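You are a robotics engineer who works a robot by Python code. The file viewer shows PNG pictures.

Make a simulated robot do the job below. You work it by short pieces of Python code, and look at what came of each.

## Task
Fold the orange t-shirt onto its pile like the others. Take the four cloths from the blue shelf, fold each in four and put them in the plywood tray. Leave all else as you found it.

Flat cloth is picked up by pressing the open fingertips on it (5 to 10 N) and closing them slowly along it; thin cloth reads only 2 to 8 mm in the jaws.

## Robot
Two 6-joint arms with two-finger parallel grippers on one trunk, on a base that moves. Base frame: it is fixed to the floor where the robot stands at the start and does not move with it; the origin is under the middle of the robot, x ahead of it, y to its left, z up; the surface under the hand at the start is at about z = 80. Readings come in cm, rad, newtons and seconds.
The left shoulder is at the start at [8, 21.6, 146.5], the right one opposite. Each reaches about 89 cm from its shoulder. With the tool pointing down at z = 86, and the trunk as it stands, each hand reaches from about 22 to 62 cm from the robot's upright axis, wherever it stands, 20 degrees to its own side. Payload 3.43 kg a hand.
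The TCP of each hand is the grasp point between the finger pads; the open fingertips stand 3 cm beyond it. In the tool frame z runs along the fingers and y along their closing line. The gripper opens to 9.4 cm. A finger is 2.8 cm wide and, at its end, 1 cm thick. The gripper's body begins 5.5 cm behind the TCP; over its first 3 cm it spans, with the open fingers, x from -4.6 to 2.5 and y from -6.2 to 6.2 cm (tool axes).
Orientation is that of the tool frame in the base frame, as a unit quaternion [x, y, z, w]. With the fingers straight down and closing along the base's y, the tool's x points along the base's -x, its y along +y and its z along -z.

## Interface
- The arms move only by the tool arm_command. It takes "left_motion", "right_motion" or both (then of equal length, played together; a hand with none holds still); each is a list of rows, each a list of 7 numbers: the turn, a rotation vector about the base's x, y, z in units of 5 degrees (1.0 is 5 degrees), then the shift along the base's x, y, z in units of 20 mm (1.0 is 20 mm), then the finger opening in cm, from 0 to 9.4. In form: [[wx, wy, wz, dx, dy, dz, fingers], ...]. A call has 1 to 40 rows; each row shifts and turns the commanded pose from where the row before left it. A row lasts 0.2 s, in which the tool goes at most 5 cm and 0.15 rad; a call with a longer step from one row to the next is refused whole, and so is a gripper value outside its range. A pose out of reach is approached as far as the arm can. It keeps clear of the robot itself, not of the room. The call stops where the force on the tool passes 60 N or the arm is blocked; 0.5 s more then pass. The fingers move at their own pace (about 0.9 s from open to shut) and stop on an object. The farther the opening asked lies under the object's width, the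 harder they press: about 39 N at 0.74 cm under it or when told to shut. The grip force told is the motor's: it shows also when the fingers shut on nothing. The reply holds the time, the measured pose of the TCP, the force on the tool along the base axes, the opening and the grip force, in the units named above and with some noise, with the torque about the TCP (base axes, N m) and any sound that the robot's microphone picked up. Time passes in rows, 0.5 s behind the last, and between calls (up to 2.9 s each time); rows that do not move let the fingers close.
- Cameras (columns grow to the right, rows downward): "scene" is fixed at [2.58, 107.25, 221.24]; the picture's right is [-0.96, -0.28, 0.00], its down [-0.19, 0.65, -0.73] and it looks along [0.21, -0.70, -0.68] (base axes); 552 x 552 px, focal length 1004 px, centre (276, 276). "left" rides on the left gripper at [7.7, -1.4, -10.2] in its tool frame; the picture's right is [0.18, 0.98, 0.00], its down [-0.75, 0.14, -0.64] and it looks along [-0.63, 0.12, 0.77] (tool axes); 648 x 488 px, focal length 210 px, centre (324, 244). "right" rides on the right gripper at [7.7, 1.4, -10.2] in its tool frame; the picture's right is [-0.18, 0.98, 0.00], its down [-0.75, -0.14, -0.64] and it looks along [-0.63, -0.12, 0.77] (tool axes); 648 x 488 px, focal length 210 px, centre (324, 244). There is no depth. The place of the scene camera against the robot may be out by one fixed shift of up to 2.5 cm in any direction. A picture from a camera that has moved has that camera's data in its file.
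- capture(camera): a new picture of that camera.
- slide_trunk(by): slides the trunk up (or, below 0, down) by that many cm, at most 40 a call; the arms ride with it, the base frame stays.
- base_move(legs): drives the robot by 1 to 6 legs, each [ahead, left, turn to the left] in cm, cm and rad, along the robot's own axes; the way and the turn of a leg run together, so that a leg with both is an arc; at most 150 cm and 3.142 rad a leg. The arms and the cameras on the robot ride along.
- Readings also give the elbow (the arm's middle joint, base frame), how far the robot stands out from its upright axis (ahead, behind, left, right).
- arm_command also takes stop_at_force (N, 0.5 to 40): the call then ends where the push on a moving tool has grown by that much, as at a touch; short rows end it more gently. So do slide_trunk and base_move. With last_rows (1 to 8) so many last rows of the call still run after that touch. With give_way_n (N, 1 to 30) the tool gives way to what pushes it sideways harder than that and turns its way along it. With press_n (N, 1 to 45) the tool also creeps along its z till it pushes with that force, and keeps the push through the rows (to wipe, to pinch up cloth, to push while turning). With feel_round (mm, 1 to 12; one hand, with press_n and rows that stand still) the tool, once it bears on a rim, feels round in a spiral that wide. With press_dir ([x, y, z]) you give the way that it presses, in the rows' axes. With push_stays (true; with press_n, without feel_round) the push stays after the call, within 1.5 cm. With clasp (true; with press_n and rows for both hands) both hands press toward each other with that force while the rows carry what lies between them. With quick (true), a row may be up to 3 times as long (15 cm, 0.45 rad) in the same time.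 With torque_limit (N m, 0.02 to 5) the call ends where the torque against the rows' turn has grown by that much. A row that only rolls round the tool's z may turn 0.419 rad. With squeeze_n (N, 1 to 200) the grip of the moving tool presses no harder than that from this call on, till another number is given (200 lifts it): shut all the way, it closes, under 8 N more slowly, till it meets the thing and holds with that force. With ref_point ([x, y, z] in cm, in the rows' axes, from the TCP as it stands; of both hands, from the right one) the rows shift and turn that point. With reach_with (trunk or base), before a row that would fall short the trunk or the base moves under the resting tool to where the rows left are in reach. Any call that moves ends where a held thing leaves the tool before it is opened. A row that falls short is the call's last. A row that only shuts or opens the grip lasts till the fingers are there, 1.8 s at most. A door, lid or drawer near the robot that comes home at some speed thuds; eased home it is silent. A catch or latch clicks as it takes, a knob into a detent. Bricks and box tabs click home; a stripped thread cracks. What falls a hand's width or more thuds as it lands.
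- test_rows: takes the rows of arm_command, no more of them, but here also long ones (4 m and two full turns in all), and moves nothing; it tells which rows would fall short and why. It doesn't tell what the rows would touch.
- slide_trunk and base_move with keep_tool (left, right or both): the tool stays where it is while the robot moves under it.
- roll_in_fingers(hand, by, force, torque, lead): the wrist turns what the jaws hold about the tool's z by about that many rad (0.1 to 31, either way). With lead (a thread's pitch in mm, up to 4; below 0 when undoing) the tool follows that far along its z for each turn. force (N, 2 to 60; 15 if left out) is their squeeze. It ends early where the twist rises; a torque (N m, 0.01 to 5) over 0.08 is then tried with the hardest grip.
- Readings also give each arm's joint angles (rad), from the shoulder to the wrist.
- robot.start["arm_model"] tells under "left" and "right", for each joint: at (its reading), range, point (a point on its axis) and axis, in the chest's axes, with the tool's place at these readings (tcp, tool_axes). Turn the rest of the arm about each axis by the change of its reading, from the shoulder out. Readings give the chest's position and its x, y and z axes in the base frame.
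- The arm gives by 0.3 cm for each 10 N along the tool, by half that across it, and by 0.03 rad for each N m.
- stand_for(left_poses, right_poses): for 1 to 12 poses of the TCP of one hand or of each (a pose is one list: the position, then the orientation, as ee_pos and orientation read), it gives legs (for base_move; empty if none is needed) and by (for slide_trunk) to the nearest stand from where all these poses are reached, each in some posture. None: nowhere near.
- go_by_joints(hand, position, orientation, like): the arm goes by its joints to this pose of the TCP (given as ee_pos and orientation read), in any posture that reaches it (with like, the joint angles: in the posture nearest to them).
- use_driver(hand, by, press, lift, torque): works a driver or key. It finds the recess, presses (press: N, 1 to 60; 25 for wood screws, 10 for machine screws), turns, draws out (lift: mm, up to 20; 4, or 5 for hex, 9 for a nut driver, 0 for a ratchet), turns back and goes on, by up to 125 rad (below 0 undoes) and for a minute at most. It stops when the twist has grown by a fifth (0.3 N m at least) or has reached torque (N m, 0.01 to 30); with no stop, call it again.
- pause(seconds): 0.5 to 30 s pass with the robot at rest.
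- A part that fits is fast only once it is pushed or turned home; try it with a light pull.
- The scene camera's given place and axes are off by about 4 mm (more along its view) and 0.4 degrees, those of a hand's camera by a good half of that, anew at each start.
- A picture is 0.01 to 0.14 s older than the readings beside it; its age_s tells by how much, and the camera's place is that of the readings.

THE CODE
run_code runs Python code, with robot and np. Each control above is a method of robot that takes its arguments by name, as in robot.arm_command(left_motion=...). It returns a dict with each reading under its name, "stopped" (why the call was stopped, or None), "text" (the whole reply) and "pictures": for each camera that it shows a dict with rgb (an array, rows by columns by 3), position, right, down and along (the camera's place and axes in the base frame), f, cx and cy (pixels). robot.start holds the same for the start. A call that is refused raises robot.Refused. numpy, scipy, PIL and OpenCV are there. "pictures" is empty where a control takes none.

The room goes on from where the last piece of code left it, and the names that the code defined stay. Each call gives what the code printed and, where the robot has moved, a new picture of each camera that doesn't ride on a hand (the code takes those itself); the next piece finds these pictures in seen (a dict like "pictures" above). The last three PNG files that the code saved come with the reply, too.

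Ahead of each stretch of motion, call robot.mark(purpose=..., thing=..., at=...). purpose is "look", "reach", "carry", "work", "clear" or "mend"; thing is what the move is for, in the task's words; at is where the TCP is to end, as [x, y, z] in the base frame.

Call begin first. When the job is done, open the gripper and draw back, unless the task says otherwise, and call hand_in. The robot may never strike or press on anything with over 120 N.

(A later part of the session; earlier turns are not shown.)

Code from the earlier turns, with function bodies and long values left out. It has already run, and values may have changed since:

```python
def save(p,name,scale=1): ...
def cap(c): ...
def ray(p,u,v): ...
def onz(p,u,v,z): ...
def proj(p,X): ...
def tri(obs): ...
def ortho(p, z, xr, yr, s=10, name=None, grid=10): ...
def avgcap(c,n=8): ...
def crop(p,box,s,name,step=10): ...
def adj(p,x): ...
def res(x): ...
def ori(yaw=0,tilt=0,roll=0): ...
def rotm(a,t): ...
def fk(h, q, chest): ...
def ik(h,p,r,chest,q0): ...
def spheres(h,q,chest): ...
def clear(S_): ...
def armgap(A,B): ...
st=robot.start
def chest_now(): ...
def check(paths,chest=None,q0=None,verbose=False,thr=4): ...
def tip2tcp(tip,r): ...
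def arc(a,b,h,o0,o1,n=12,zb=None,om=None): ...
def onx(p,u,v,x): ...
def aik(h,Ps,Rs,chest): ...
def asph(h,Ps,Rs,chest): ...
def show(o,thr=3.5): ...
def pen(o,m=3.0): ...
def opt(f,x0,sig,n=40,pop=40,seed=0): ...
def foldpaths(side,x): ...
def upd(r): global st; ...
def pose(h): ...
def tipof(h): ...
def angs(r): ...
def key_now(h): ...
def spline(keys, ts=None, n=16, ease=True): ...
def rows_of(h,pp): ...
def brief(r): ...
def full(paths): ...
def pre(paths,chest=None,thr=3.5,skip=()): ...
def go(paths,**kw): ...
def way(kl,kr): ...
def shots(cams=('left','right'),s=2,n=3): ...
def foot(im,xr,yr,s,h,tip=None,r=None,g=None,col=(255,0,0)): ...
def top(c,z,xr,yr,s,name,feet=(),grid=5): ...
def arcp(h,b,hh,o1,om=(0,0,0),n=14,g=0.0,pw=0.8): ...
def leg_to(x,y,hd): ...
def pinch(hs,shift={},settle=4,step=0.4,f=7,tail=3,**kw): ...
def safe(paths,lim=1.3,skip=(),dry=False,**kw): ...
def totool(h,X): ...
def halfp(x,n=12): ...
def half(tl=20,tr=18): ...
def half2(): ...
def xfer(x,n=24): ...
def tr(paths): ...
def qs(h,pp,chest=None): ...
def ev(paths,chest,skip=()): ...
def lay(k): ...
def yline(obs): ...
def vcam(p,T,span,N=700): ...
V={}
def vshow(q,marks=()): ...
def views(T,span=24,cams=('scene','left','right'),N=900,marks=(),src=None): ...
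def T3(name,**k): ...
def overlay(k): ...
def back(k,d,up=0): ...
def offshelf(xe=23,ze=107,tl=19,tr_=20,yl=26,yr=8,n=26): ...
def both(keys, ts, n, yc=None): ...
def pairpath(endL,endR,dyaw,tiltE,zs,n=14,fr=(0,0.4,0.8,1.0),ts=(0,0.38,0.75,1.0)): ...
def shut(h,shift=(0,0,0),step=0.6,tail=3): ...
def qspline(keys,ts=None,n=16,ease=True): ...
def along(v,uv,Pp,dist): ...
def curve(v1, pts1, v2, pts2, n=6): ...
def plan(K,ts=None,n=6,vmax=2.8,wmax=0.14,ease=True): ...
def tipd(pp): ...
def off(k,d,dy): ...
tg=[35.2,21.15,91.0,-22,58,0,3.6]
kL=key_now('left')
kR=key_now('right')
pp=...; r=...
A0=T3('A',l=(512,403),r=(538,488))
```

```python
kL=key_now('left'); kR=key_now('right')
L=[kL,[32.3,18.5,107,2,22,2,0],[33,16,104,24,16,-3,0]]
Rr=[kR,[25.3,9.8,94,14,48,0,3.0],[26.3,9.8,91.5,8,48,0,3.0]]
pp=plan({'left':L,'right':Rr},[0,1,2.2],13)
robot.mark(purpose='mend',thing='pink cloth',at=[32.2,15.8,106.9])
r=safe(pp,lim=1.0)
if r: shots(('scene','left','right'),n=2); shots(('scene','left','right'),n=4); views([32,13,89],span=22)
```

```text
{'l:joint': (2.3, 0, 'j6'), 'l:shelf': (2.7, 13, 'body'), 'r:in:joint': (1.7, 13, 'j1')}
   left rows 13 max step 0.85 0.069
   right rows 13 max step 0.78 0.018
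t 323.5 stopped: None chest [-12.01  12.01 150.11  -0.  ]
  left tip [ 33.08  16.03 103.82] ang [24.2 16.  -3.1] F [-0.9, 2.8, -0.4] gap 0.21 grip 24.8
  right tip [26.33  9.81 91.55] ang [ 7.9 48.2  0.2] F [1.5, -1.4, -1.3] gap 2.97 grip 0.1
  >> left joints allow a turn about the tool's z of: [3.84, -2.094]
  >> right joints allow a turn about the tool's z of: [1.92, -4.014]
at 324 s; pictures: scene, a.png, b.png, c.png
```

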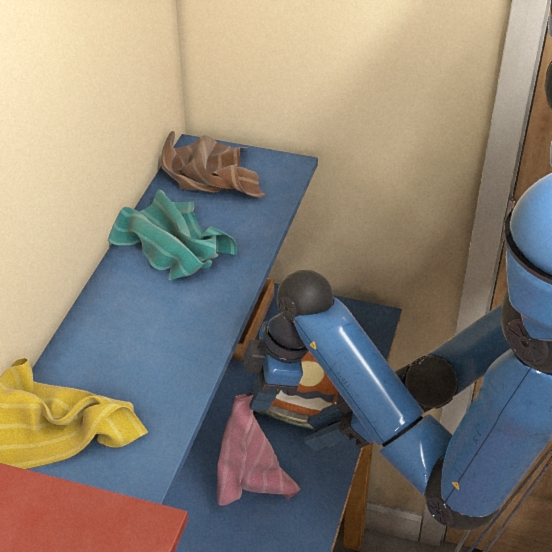

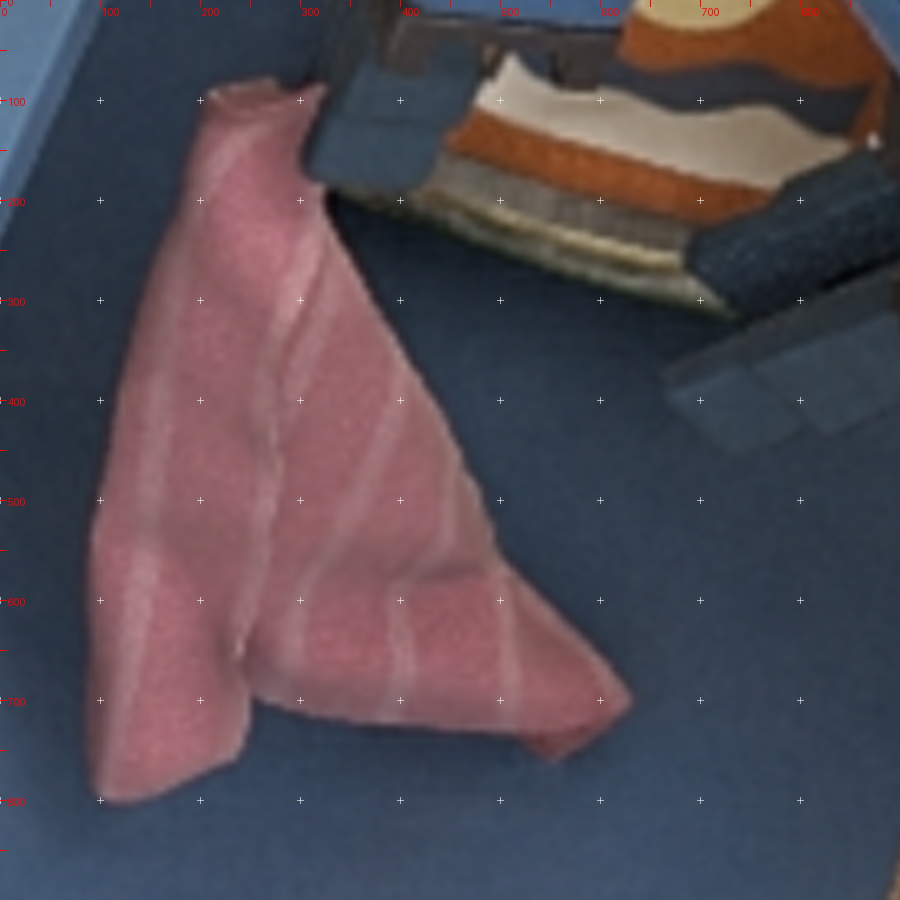

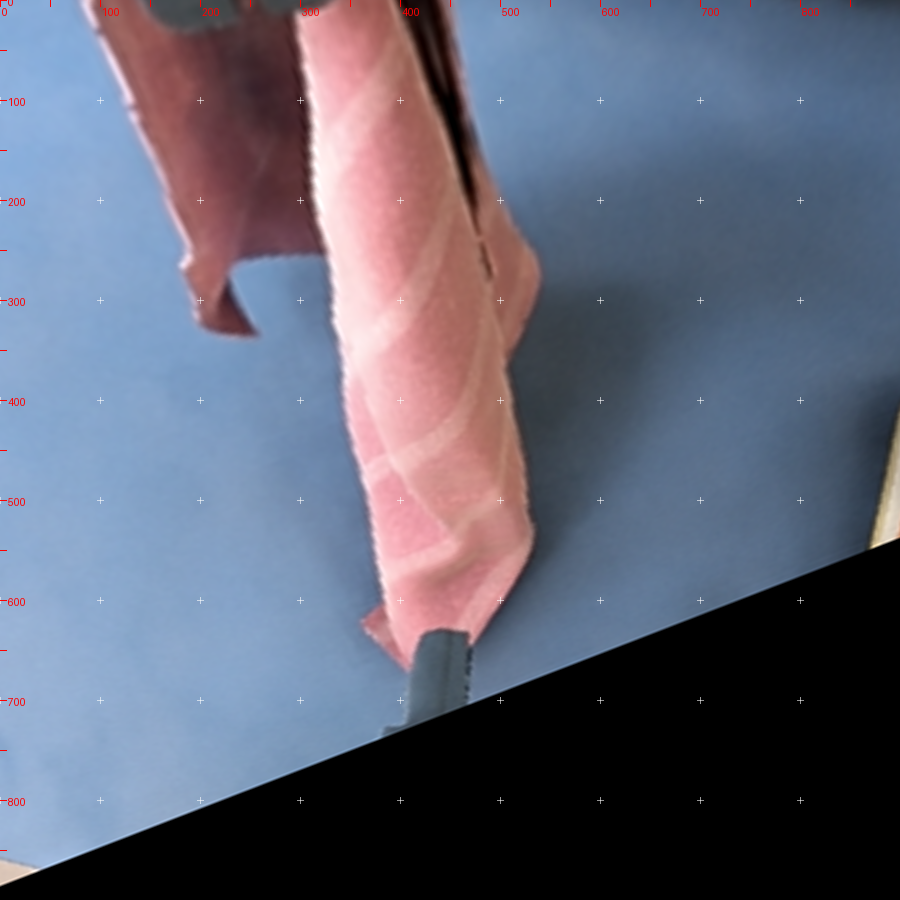

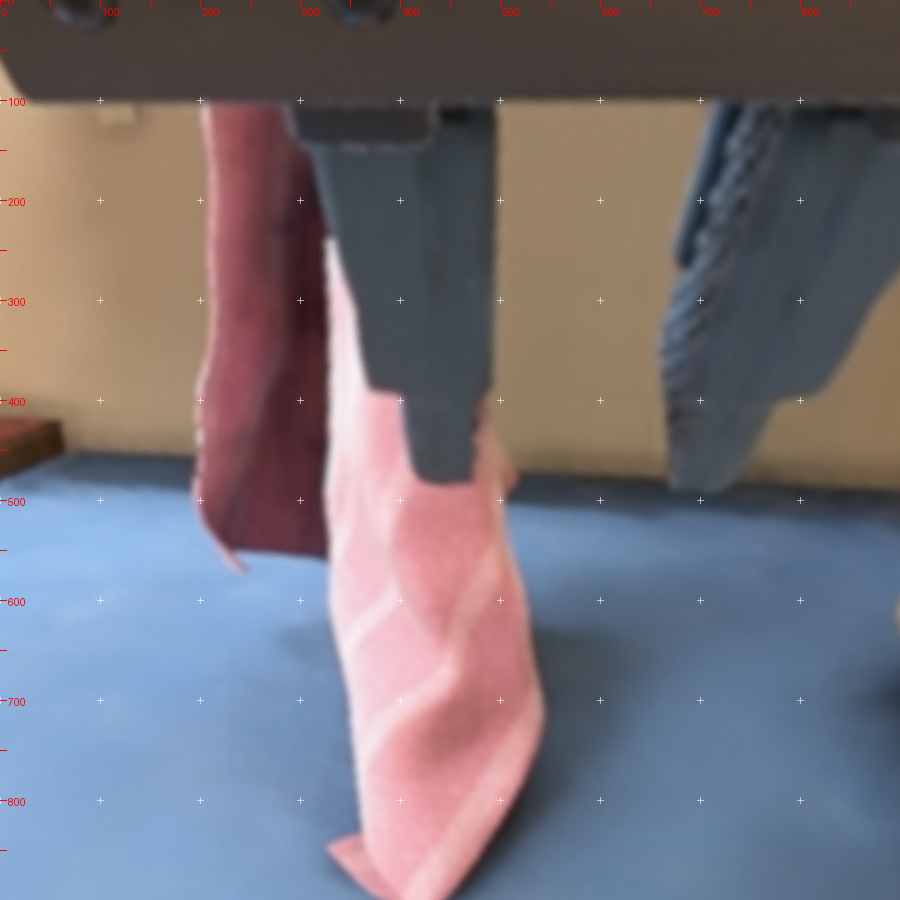

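```python
T3('flap out',l=(541,272),r=(519,478))
T3('E',l=(257,336),r=(248,572),s=(240,700))
T3('cone side',l=(533,535),r=(543,715))
print('cone -y side'); curve(V['r'],[(485,400),(505,520),(528,610),(543,715)],V['l'],[(440,100),(480,230),(505,370),(525,480),(533,535)],4)
views([33.5,13.5,88],span=10,cams=('left','right'))
```

```text
flap out [38.75 11.97 86.36] [[-1.4, -0.1], [1.3, -0.0]]
E [35.39 19.5  84.61] [[6.2, 10.2], [14.0, -21.3], [0.6, 28.9]]
cone side [32.37 10.53 81.78] [[-1.4, -0.2], [1.7, 0.0]]
cone -y side
   [485. 400.] [496. 318.] [35.46 12.66 89.56] 0.4
   [503. 505.] [509. 390.] [34.82 12.04 86.71] 0.2
   [528. 609.] [524. 474.] [33.4  11.14 84.29] 0.6
   [543. 715.] [531. 524.] [32.79 10.6  81.53] 0.2
at 324 s; pictures: a.png, b.png
```

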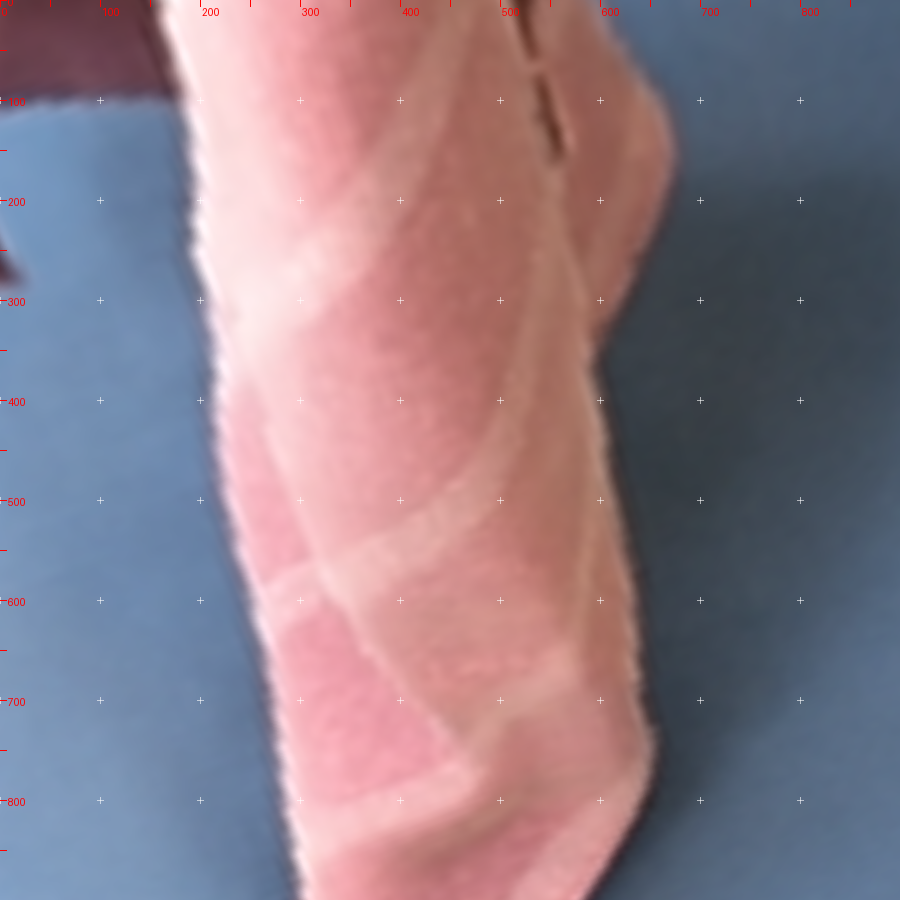

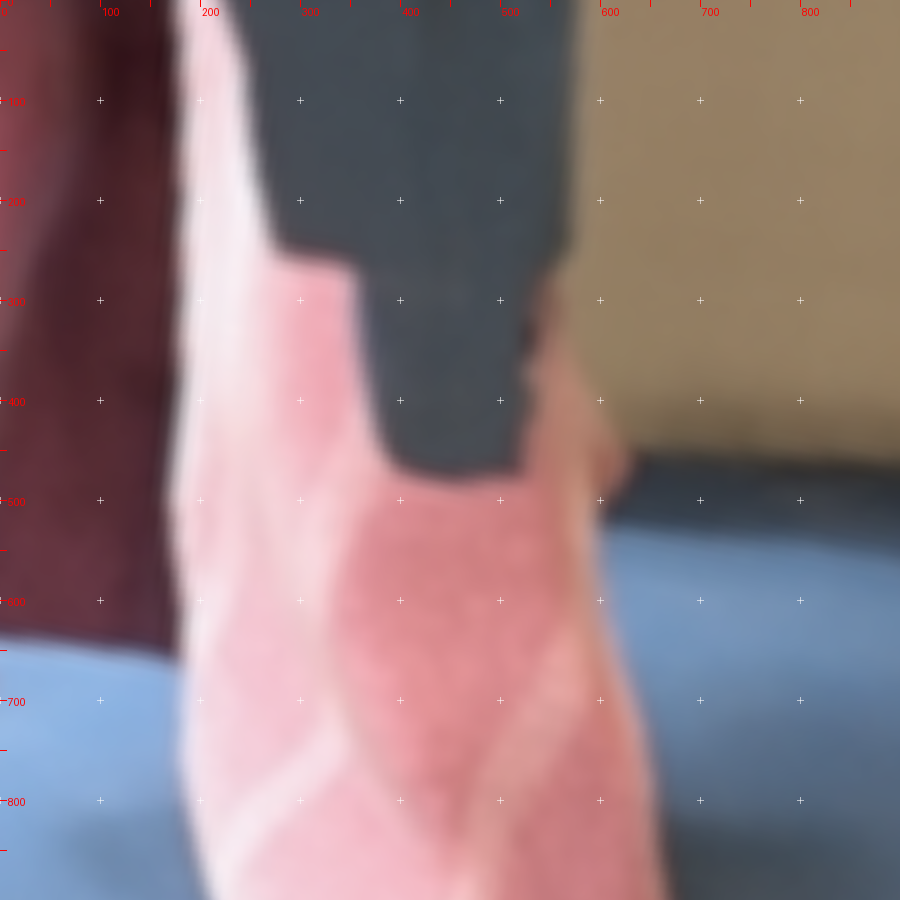

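```python
kR=key_now('right')
pp=plan({'right':[kR,[30.5,8.1,89.3,6,53,0,4.6],[33.8,8.3,87.3,4,55,0,5.0],[34.2,11.8,87.2,4,55,0,5.0]]},[0,1,2,3.2],13)
robot.mark(purpose='reach',thing='pink cloth',at=[31.8,11.6,89])
r=safe(pp,lim=1.0)
if r: shots(('scene','left','right'),n=2); shots(('scene','left','right'),n=4); views([36,14,87.5],span=14)
```

```text
{'l:joint': (2.9, 0, 'j6'), 'l:shelf': (2.5, 0, 'body'), 'r:in:joint': (1.7, 0, 'j1')}
   right rows 13 max step 1.54 0.023
t 327.3 stopped: None chest [-12.02  12.05 150.11  -0.  ]
  left tip [ 33.08  16.05 103.8 ] ang [24.1 16.  -3.1] F [-0.8, 2.7, -0.3] gap 0.21 grip 25.0
  right tip [34.19 11.82 87.18] ang [ 3.8 54.9  0.3] F [1.2, -3.0, -1.5] gap 4.89 grip 0.0
  >> right joints allow a turn about the tool's z of: [1.571, -4.363]
at 329 s; pictures: scene, a.png, b.png, c.png
```

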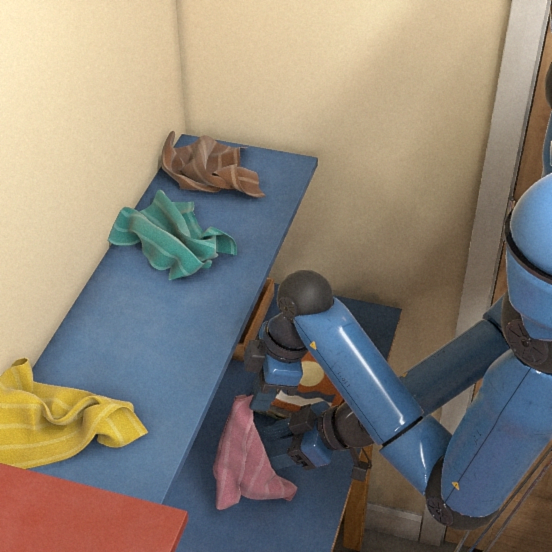

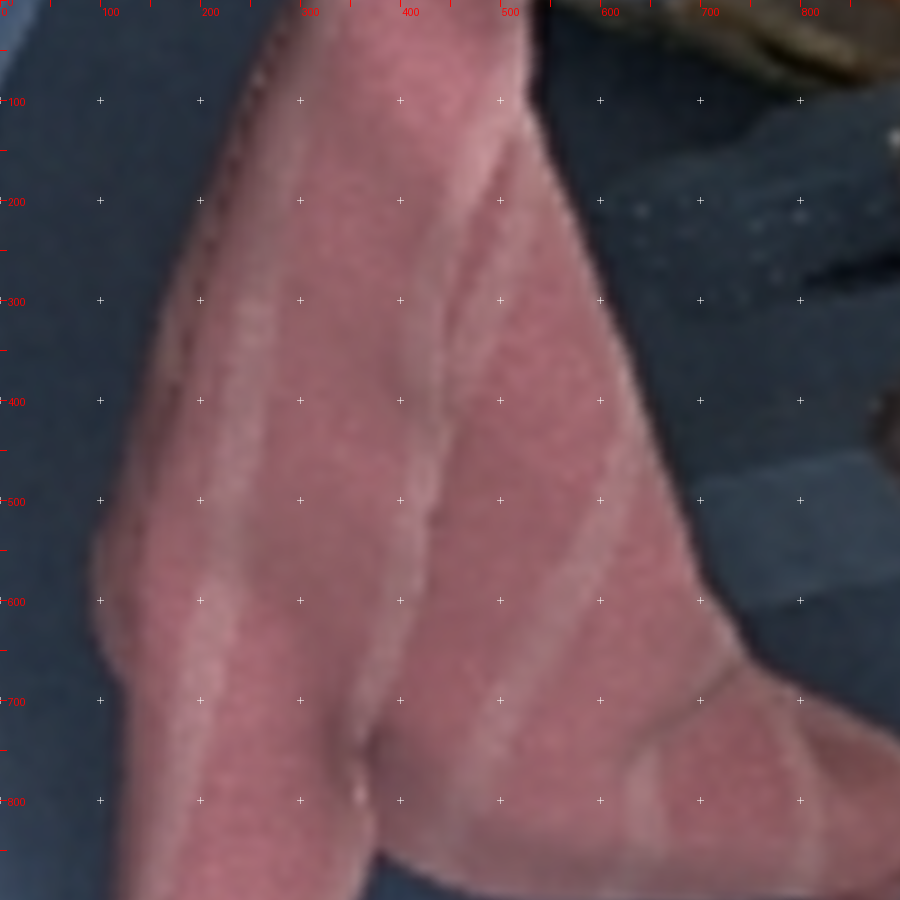

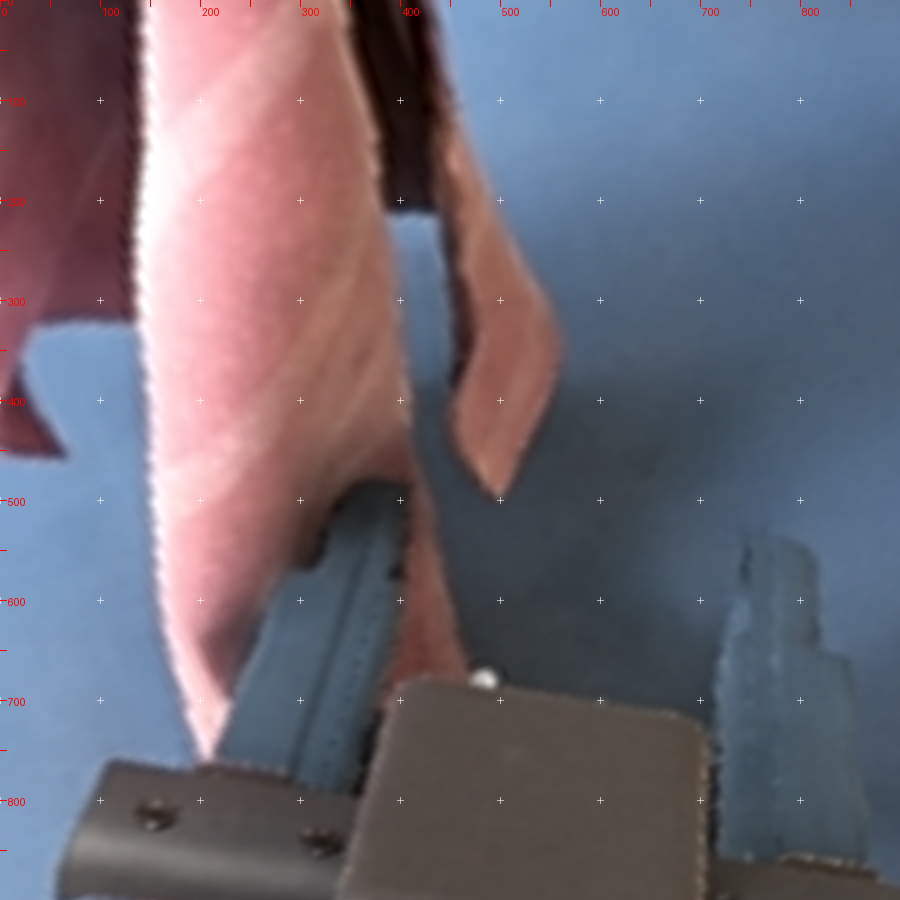

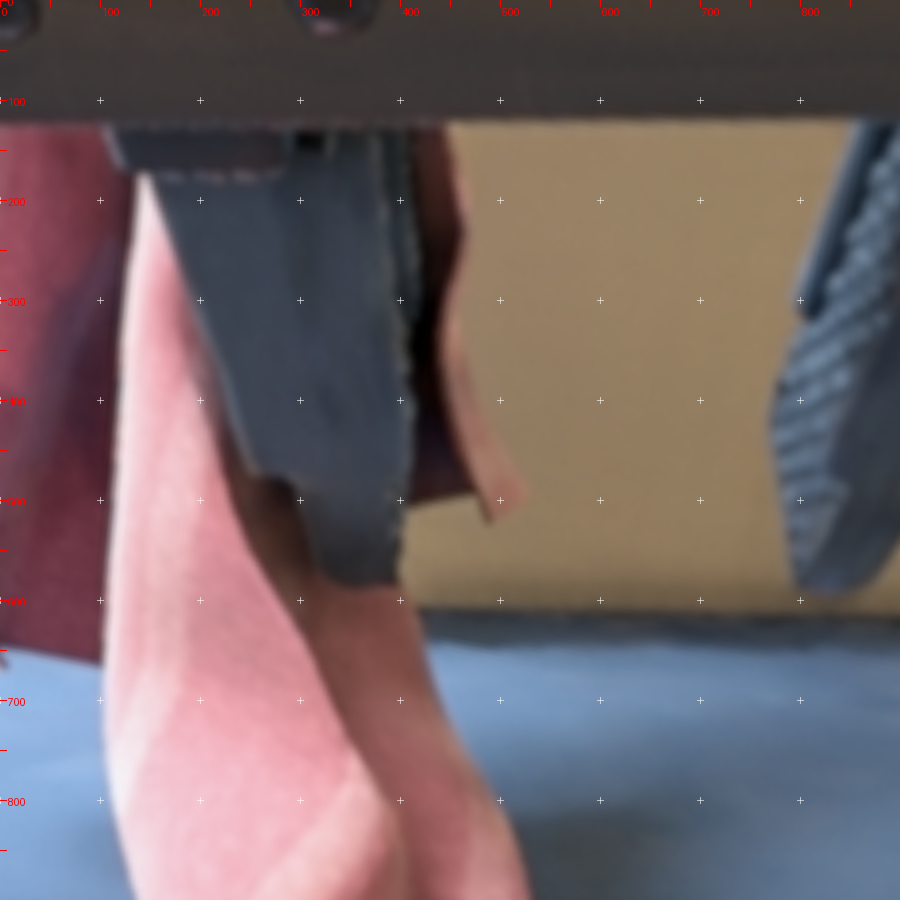

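```python
A0=T3('A',l=(498,500),r=(491,524))
curve(V['r'],[(491,524),(460,440),(440,330),(465,230),(448,125)],V['l'],[(498,500),(455,430),(452,400),(470,340),(455,220),(435,100)],5)
T3('out',l=(563,350),r=(527,492))
```

```text
A [35.85 13.26 86.37] [[-5.4, -1.0], [5.7, 0.3]]
   [491. 524.] [490. 486.] [36.06 13.36 86.34] 0.3
   [458. 427.] [459. 437.] [36.08 13.88 87.85] 1.0
   [441. 326.] [459. 251.] [38.31 14.42 89.55] 0.5
   [464. 226.] [454. 422.] [34.88 13.67 90.78] 0.0
   [448. 125.] [456. 225.] [36.82 14.12 92.67] 0.0
out [38.64 12.81 86.6 ] [[-5.4, -1.1], [5.1, 0.3]]
at 329 s; pictures: none, as the robot has not moved
```

```python
kR=key_now('right')
pp=plan({'right':[kR,[35.0,12.7,87.2,2,59,0,4.8],[37.9,13.0,86.75,0,66,0,4.2]]},[0,1,2.2],7)
r=safe(pp,lim=1.0)
if r: shots(('scene','left','right'),n=3); views([36.5,13.6,87.5],span=12)
```

```text
{'r:table': (2.7, 7, 'cam'), 'l:joint': (2.9, 0, 'j6'), 'l:shelf': (2.5, 0, 'body'), 'r:in:joint': (2.9, 4, 'j1')}
   right rows 7 max step 0.89 0.04
t 330.2 stopped: None chest [-11.99  12.06 150.11  -0.  ]
  left tip [ 33.1   16.06 103.79] ang [24.1 16.  -3.1] F [-0.8, 2.8, -0.3] gap 0.21 grip 25.4
  right tip [37.9  13.13 86.76] ang [-0.2 65.9  0.2] F [1.5, -2.1, -1.6] gap 4.17 grip 0.1
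  >> right joints allow a turn about the tool's z of: [1.047, -4.712]
at 331 s; pictures: scene, a.png, b.png, c.png
```

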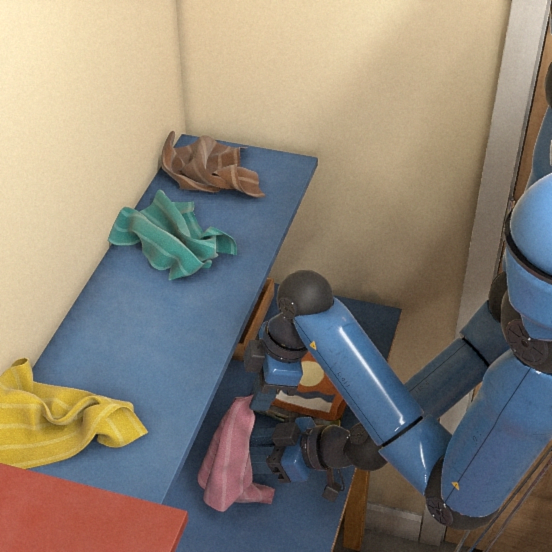

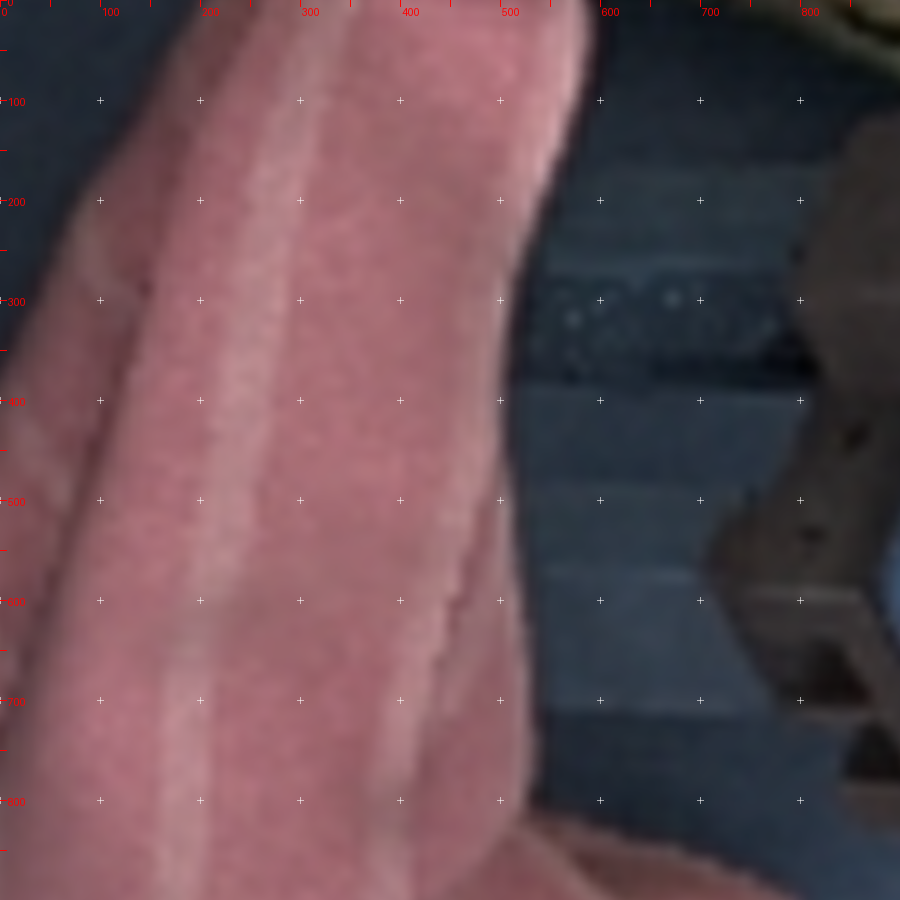

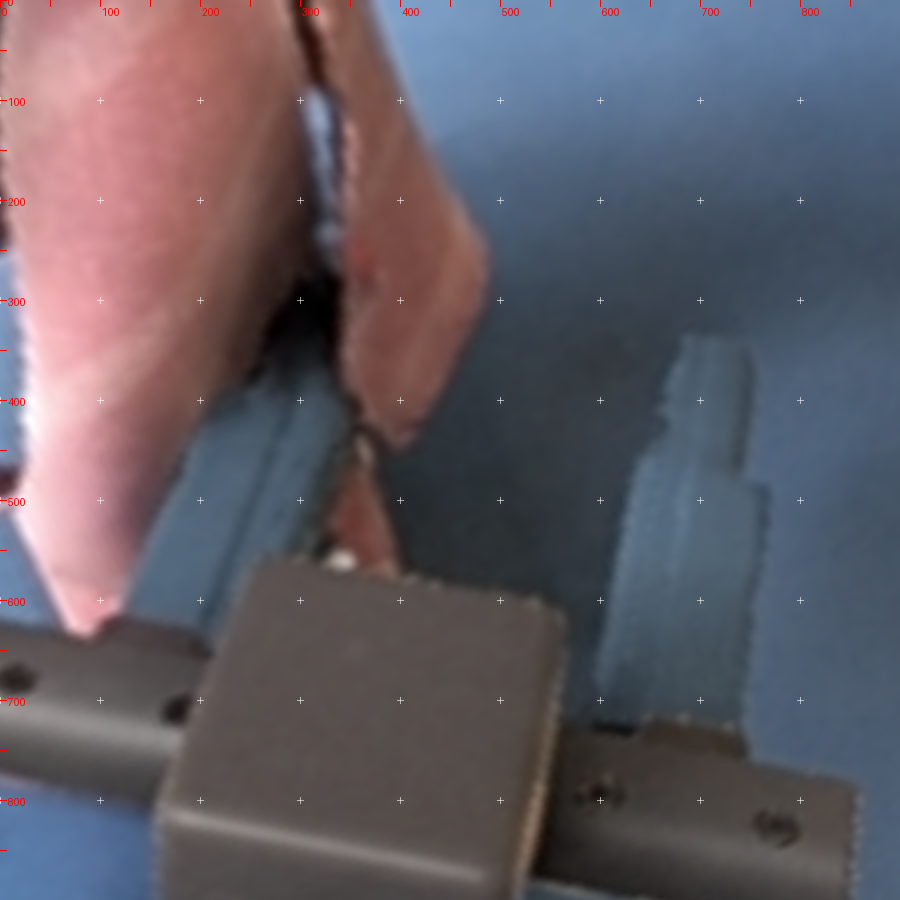

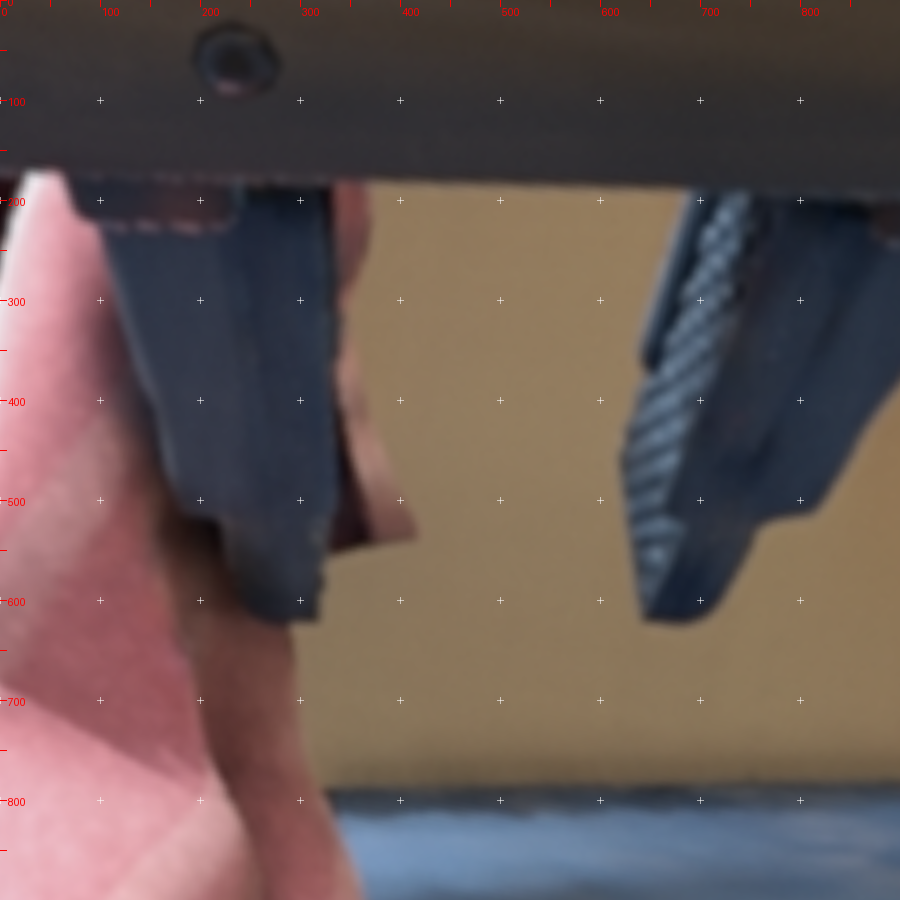

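```python
A0=T3('A',l=(400,447),r=(378,538))
dx=float(np.clip(A0[0]+1.8-tipof('right')[0],0,1.5)); print(dx)
r=shut('right',(dx,1.5,0.0),step=0.8,tail=3)
shots(('scene','left','right'),n=3); views([37,14.6,87.5],span=12,cams=('left','right'))
```

```text
A [36.97 14.48 86.35] [[-4.9, -1.1], [5.2, 0.6]]
0.8727090505380417
t 332.5 stopped: None chest [-12.04  12.02 150.11  -0.  ]
  left tip [ 33.07  16.04 103.81] ang [24.1 16.  -3.1] F [-0.8, 2.7, -0.3] gap 0.21 grip 25.0
  right tip [38.75 14.54 86.74] ang [-0.2 65.9  0.2] F [1.4, -2.3, -2.4] gap 0.18 grip 26.6
  >> right joints allow a turn about the tool's z of: [1.047, -4.712]
at 333 s; pictures: scene, right.png, a.png, b.png
```

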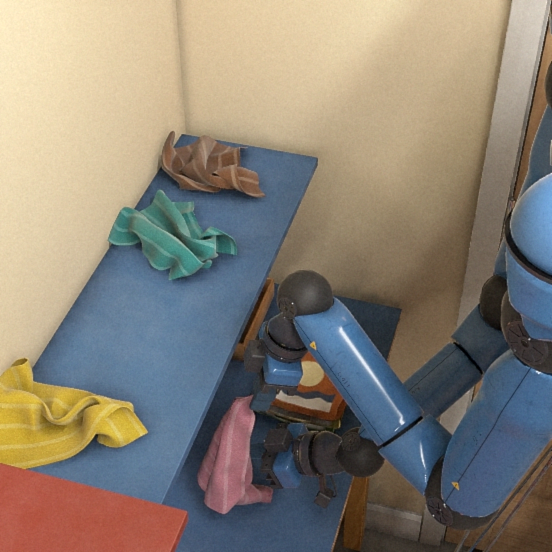

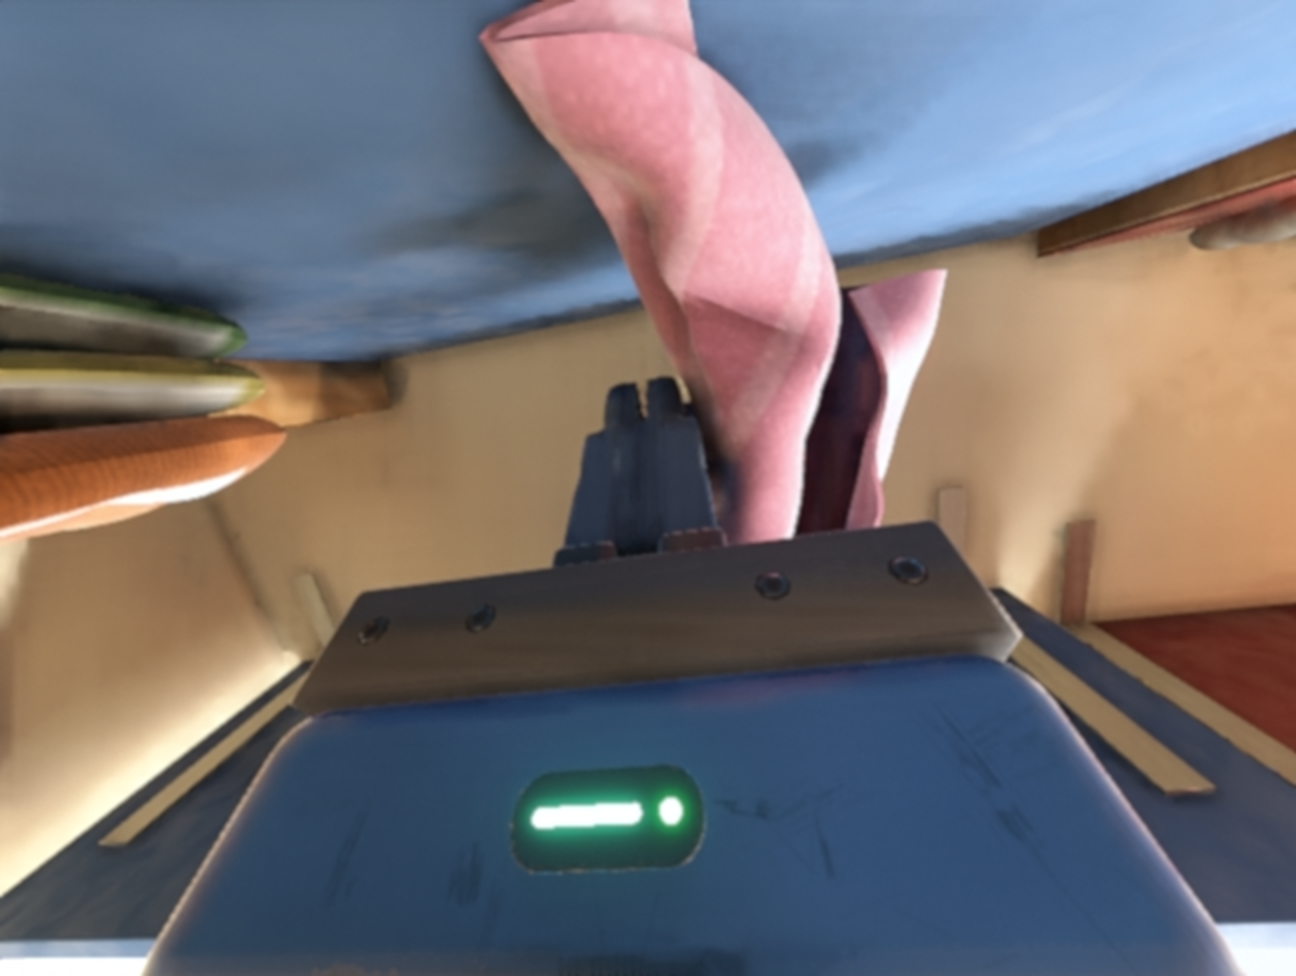

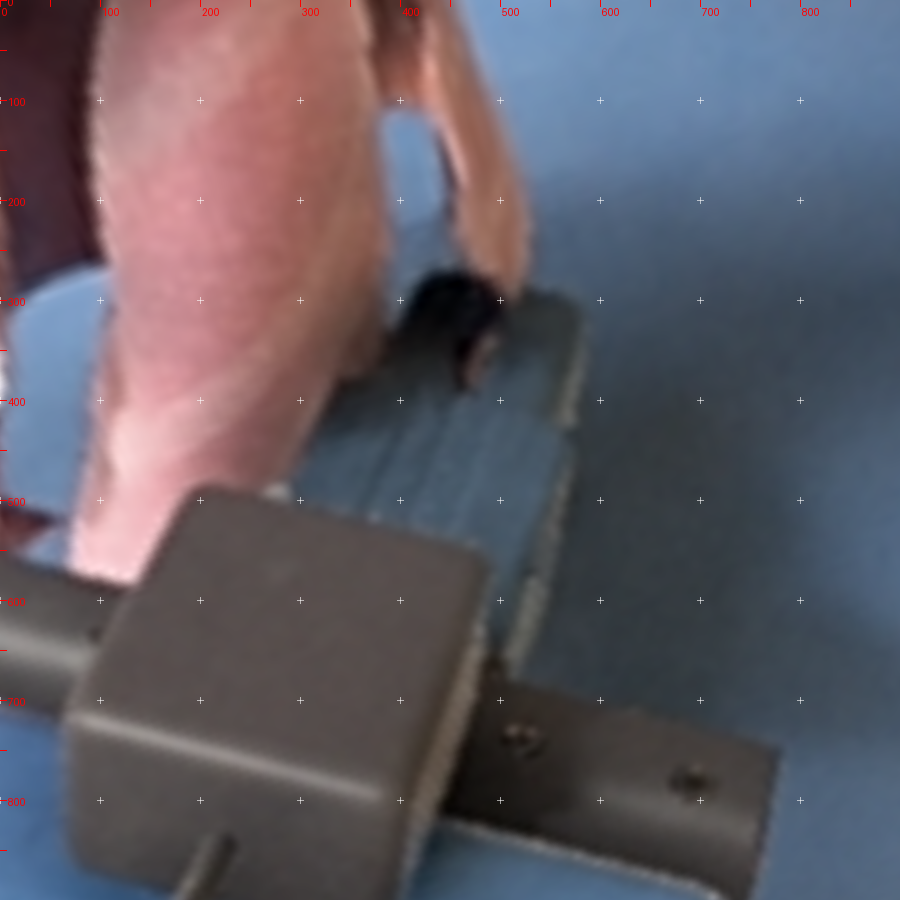

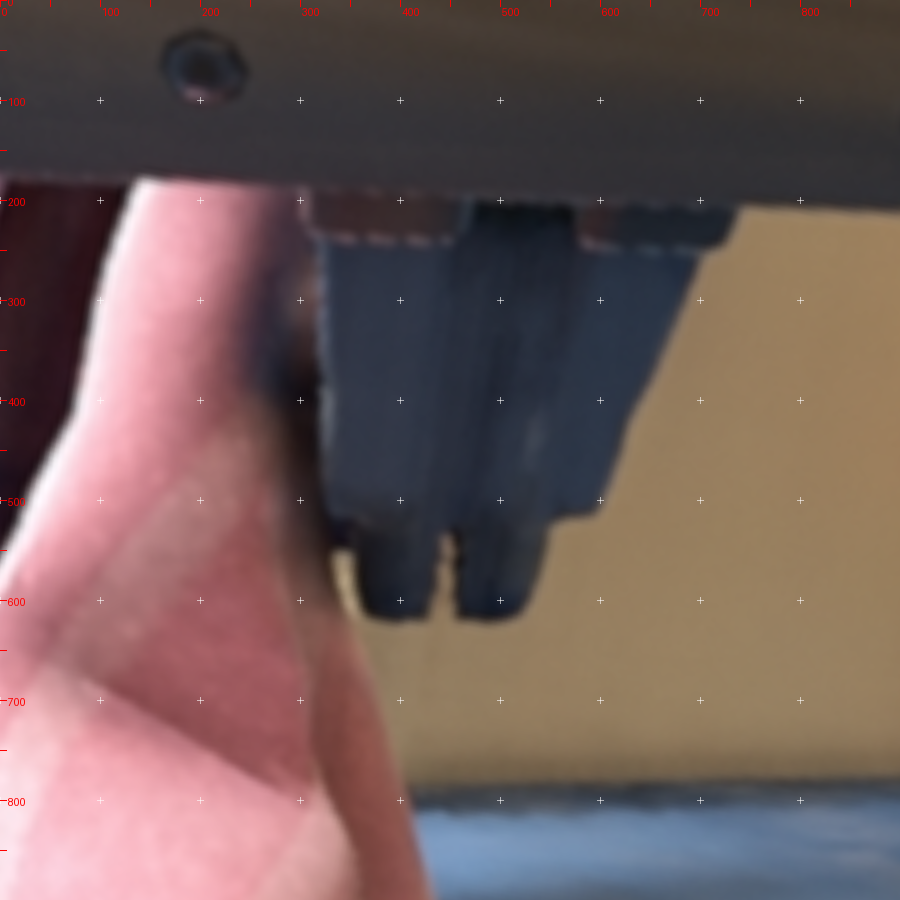

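```python
kL=key_now('left'); kR=key_now('right')
L=[kL,[30.5,22.5,107,-20,20,8,0],[26.5,29.5,107.3,-68,2,20,0],[22,32,106.2,-90,-19,23,0]]
Rr=[kR,[33,10.5,94.5,24,47,-3,0],[27,9.7,103,66,14,-17,0],[22,9.3,106.2,90,-1,-23,0]]
pp=plan({'left':L,'right':Rr},[0,1.2,2.5,3.6],22); print(tipd(pp))
robot.mark(purpose='work',thing='pink cloth',at=[21,20.6,109])
r=safe(pp,lim=1.0)
if r: shots(('scene','left','right'),n=2); shots(('scene','left','right'),n=3)
```

```text
[18.1, 17.9, 17.7, 17.6, 17.5, 17.4, 17.4, 17.4, 17.5, 17.5, 17.5, 17.6, 17.8, 18.2, 18.7, 19.2, 19.8, 20.3, 20.7, 21.1, 21.5, 21.8, 22.1, 22.3, 22.5, 22.6, 22.7]
{'l:joint': (2.2, 24, 'j4'), 'l:shelf': (2.5, 0, 'body'), 'r:joint': (2.9, 25, 'j6'), 'r:table': (2.7, 0, 'cam'), 'r:in:joint': (3.0, 26, 'j1')}
   left rows 26 max step 1.2 0.134
   right rows 26 max step 1.62 0.138
t 338.4 stopped: None chest [-12.06  12.03 150.11  -0.  ]
  left tip [ 21.99  31.99 106.2 ] ang [-89.7 -18.7  23.2] F [0.5, 1.3, 1.4] gap 0.21 grip 24.7
  right tip [ 21.97   9.31 106.18] ang [ 90.4  -1.1 -23.3] F [0.9, -2.6, -2.4] gap 0.18 grip 26.8
  >> left joints allow a turn about the tool's z of: [1.571, -4.189]
  >> right joints allow a turn about the tool's z of: [3.84, -2.094]
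at 341 s; pictures: scene, scene.png, left.png, right.png
```

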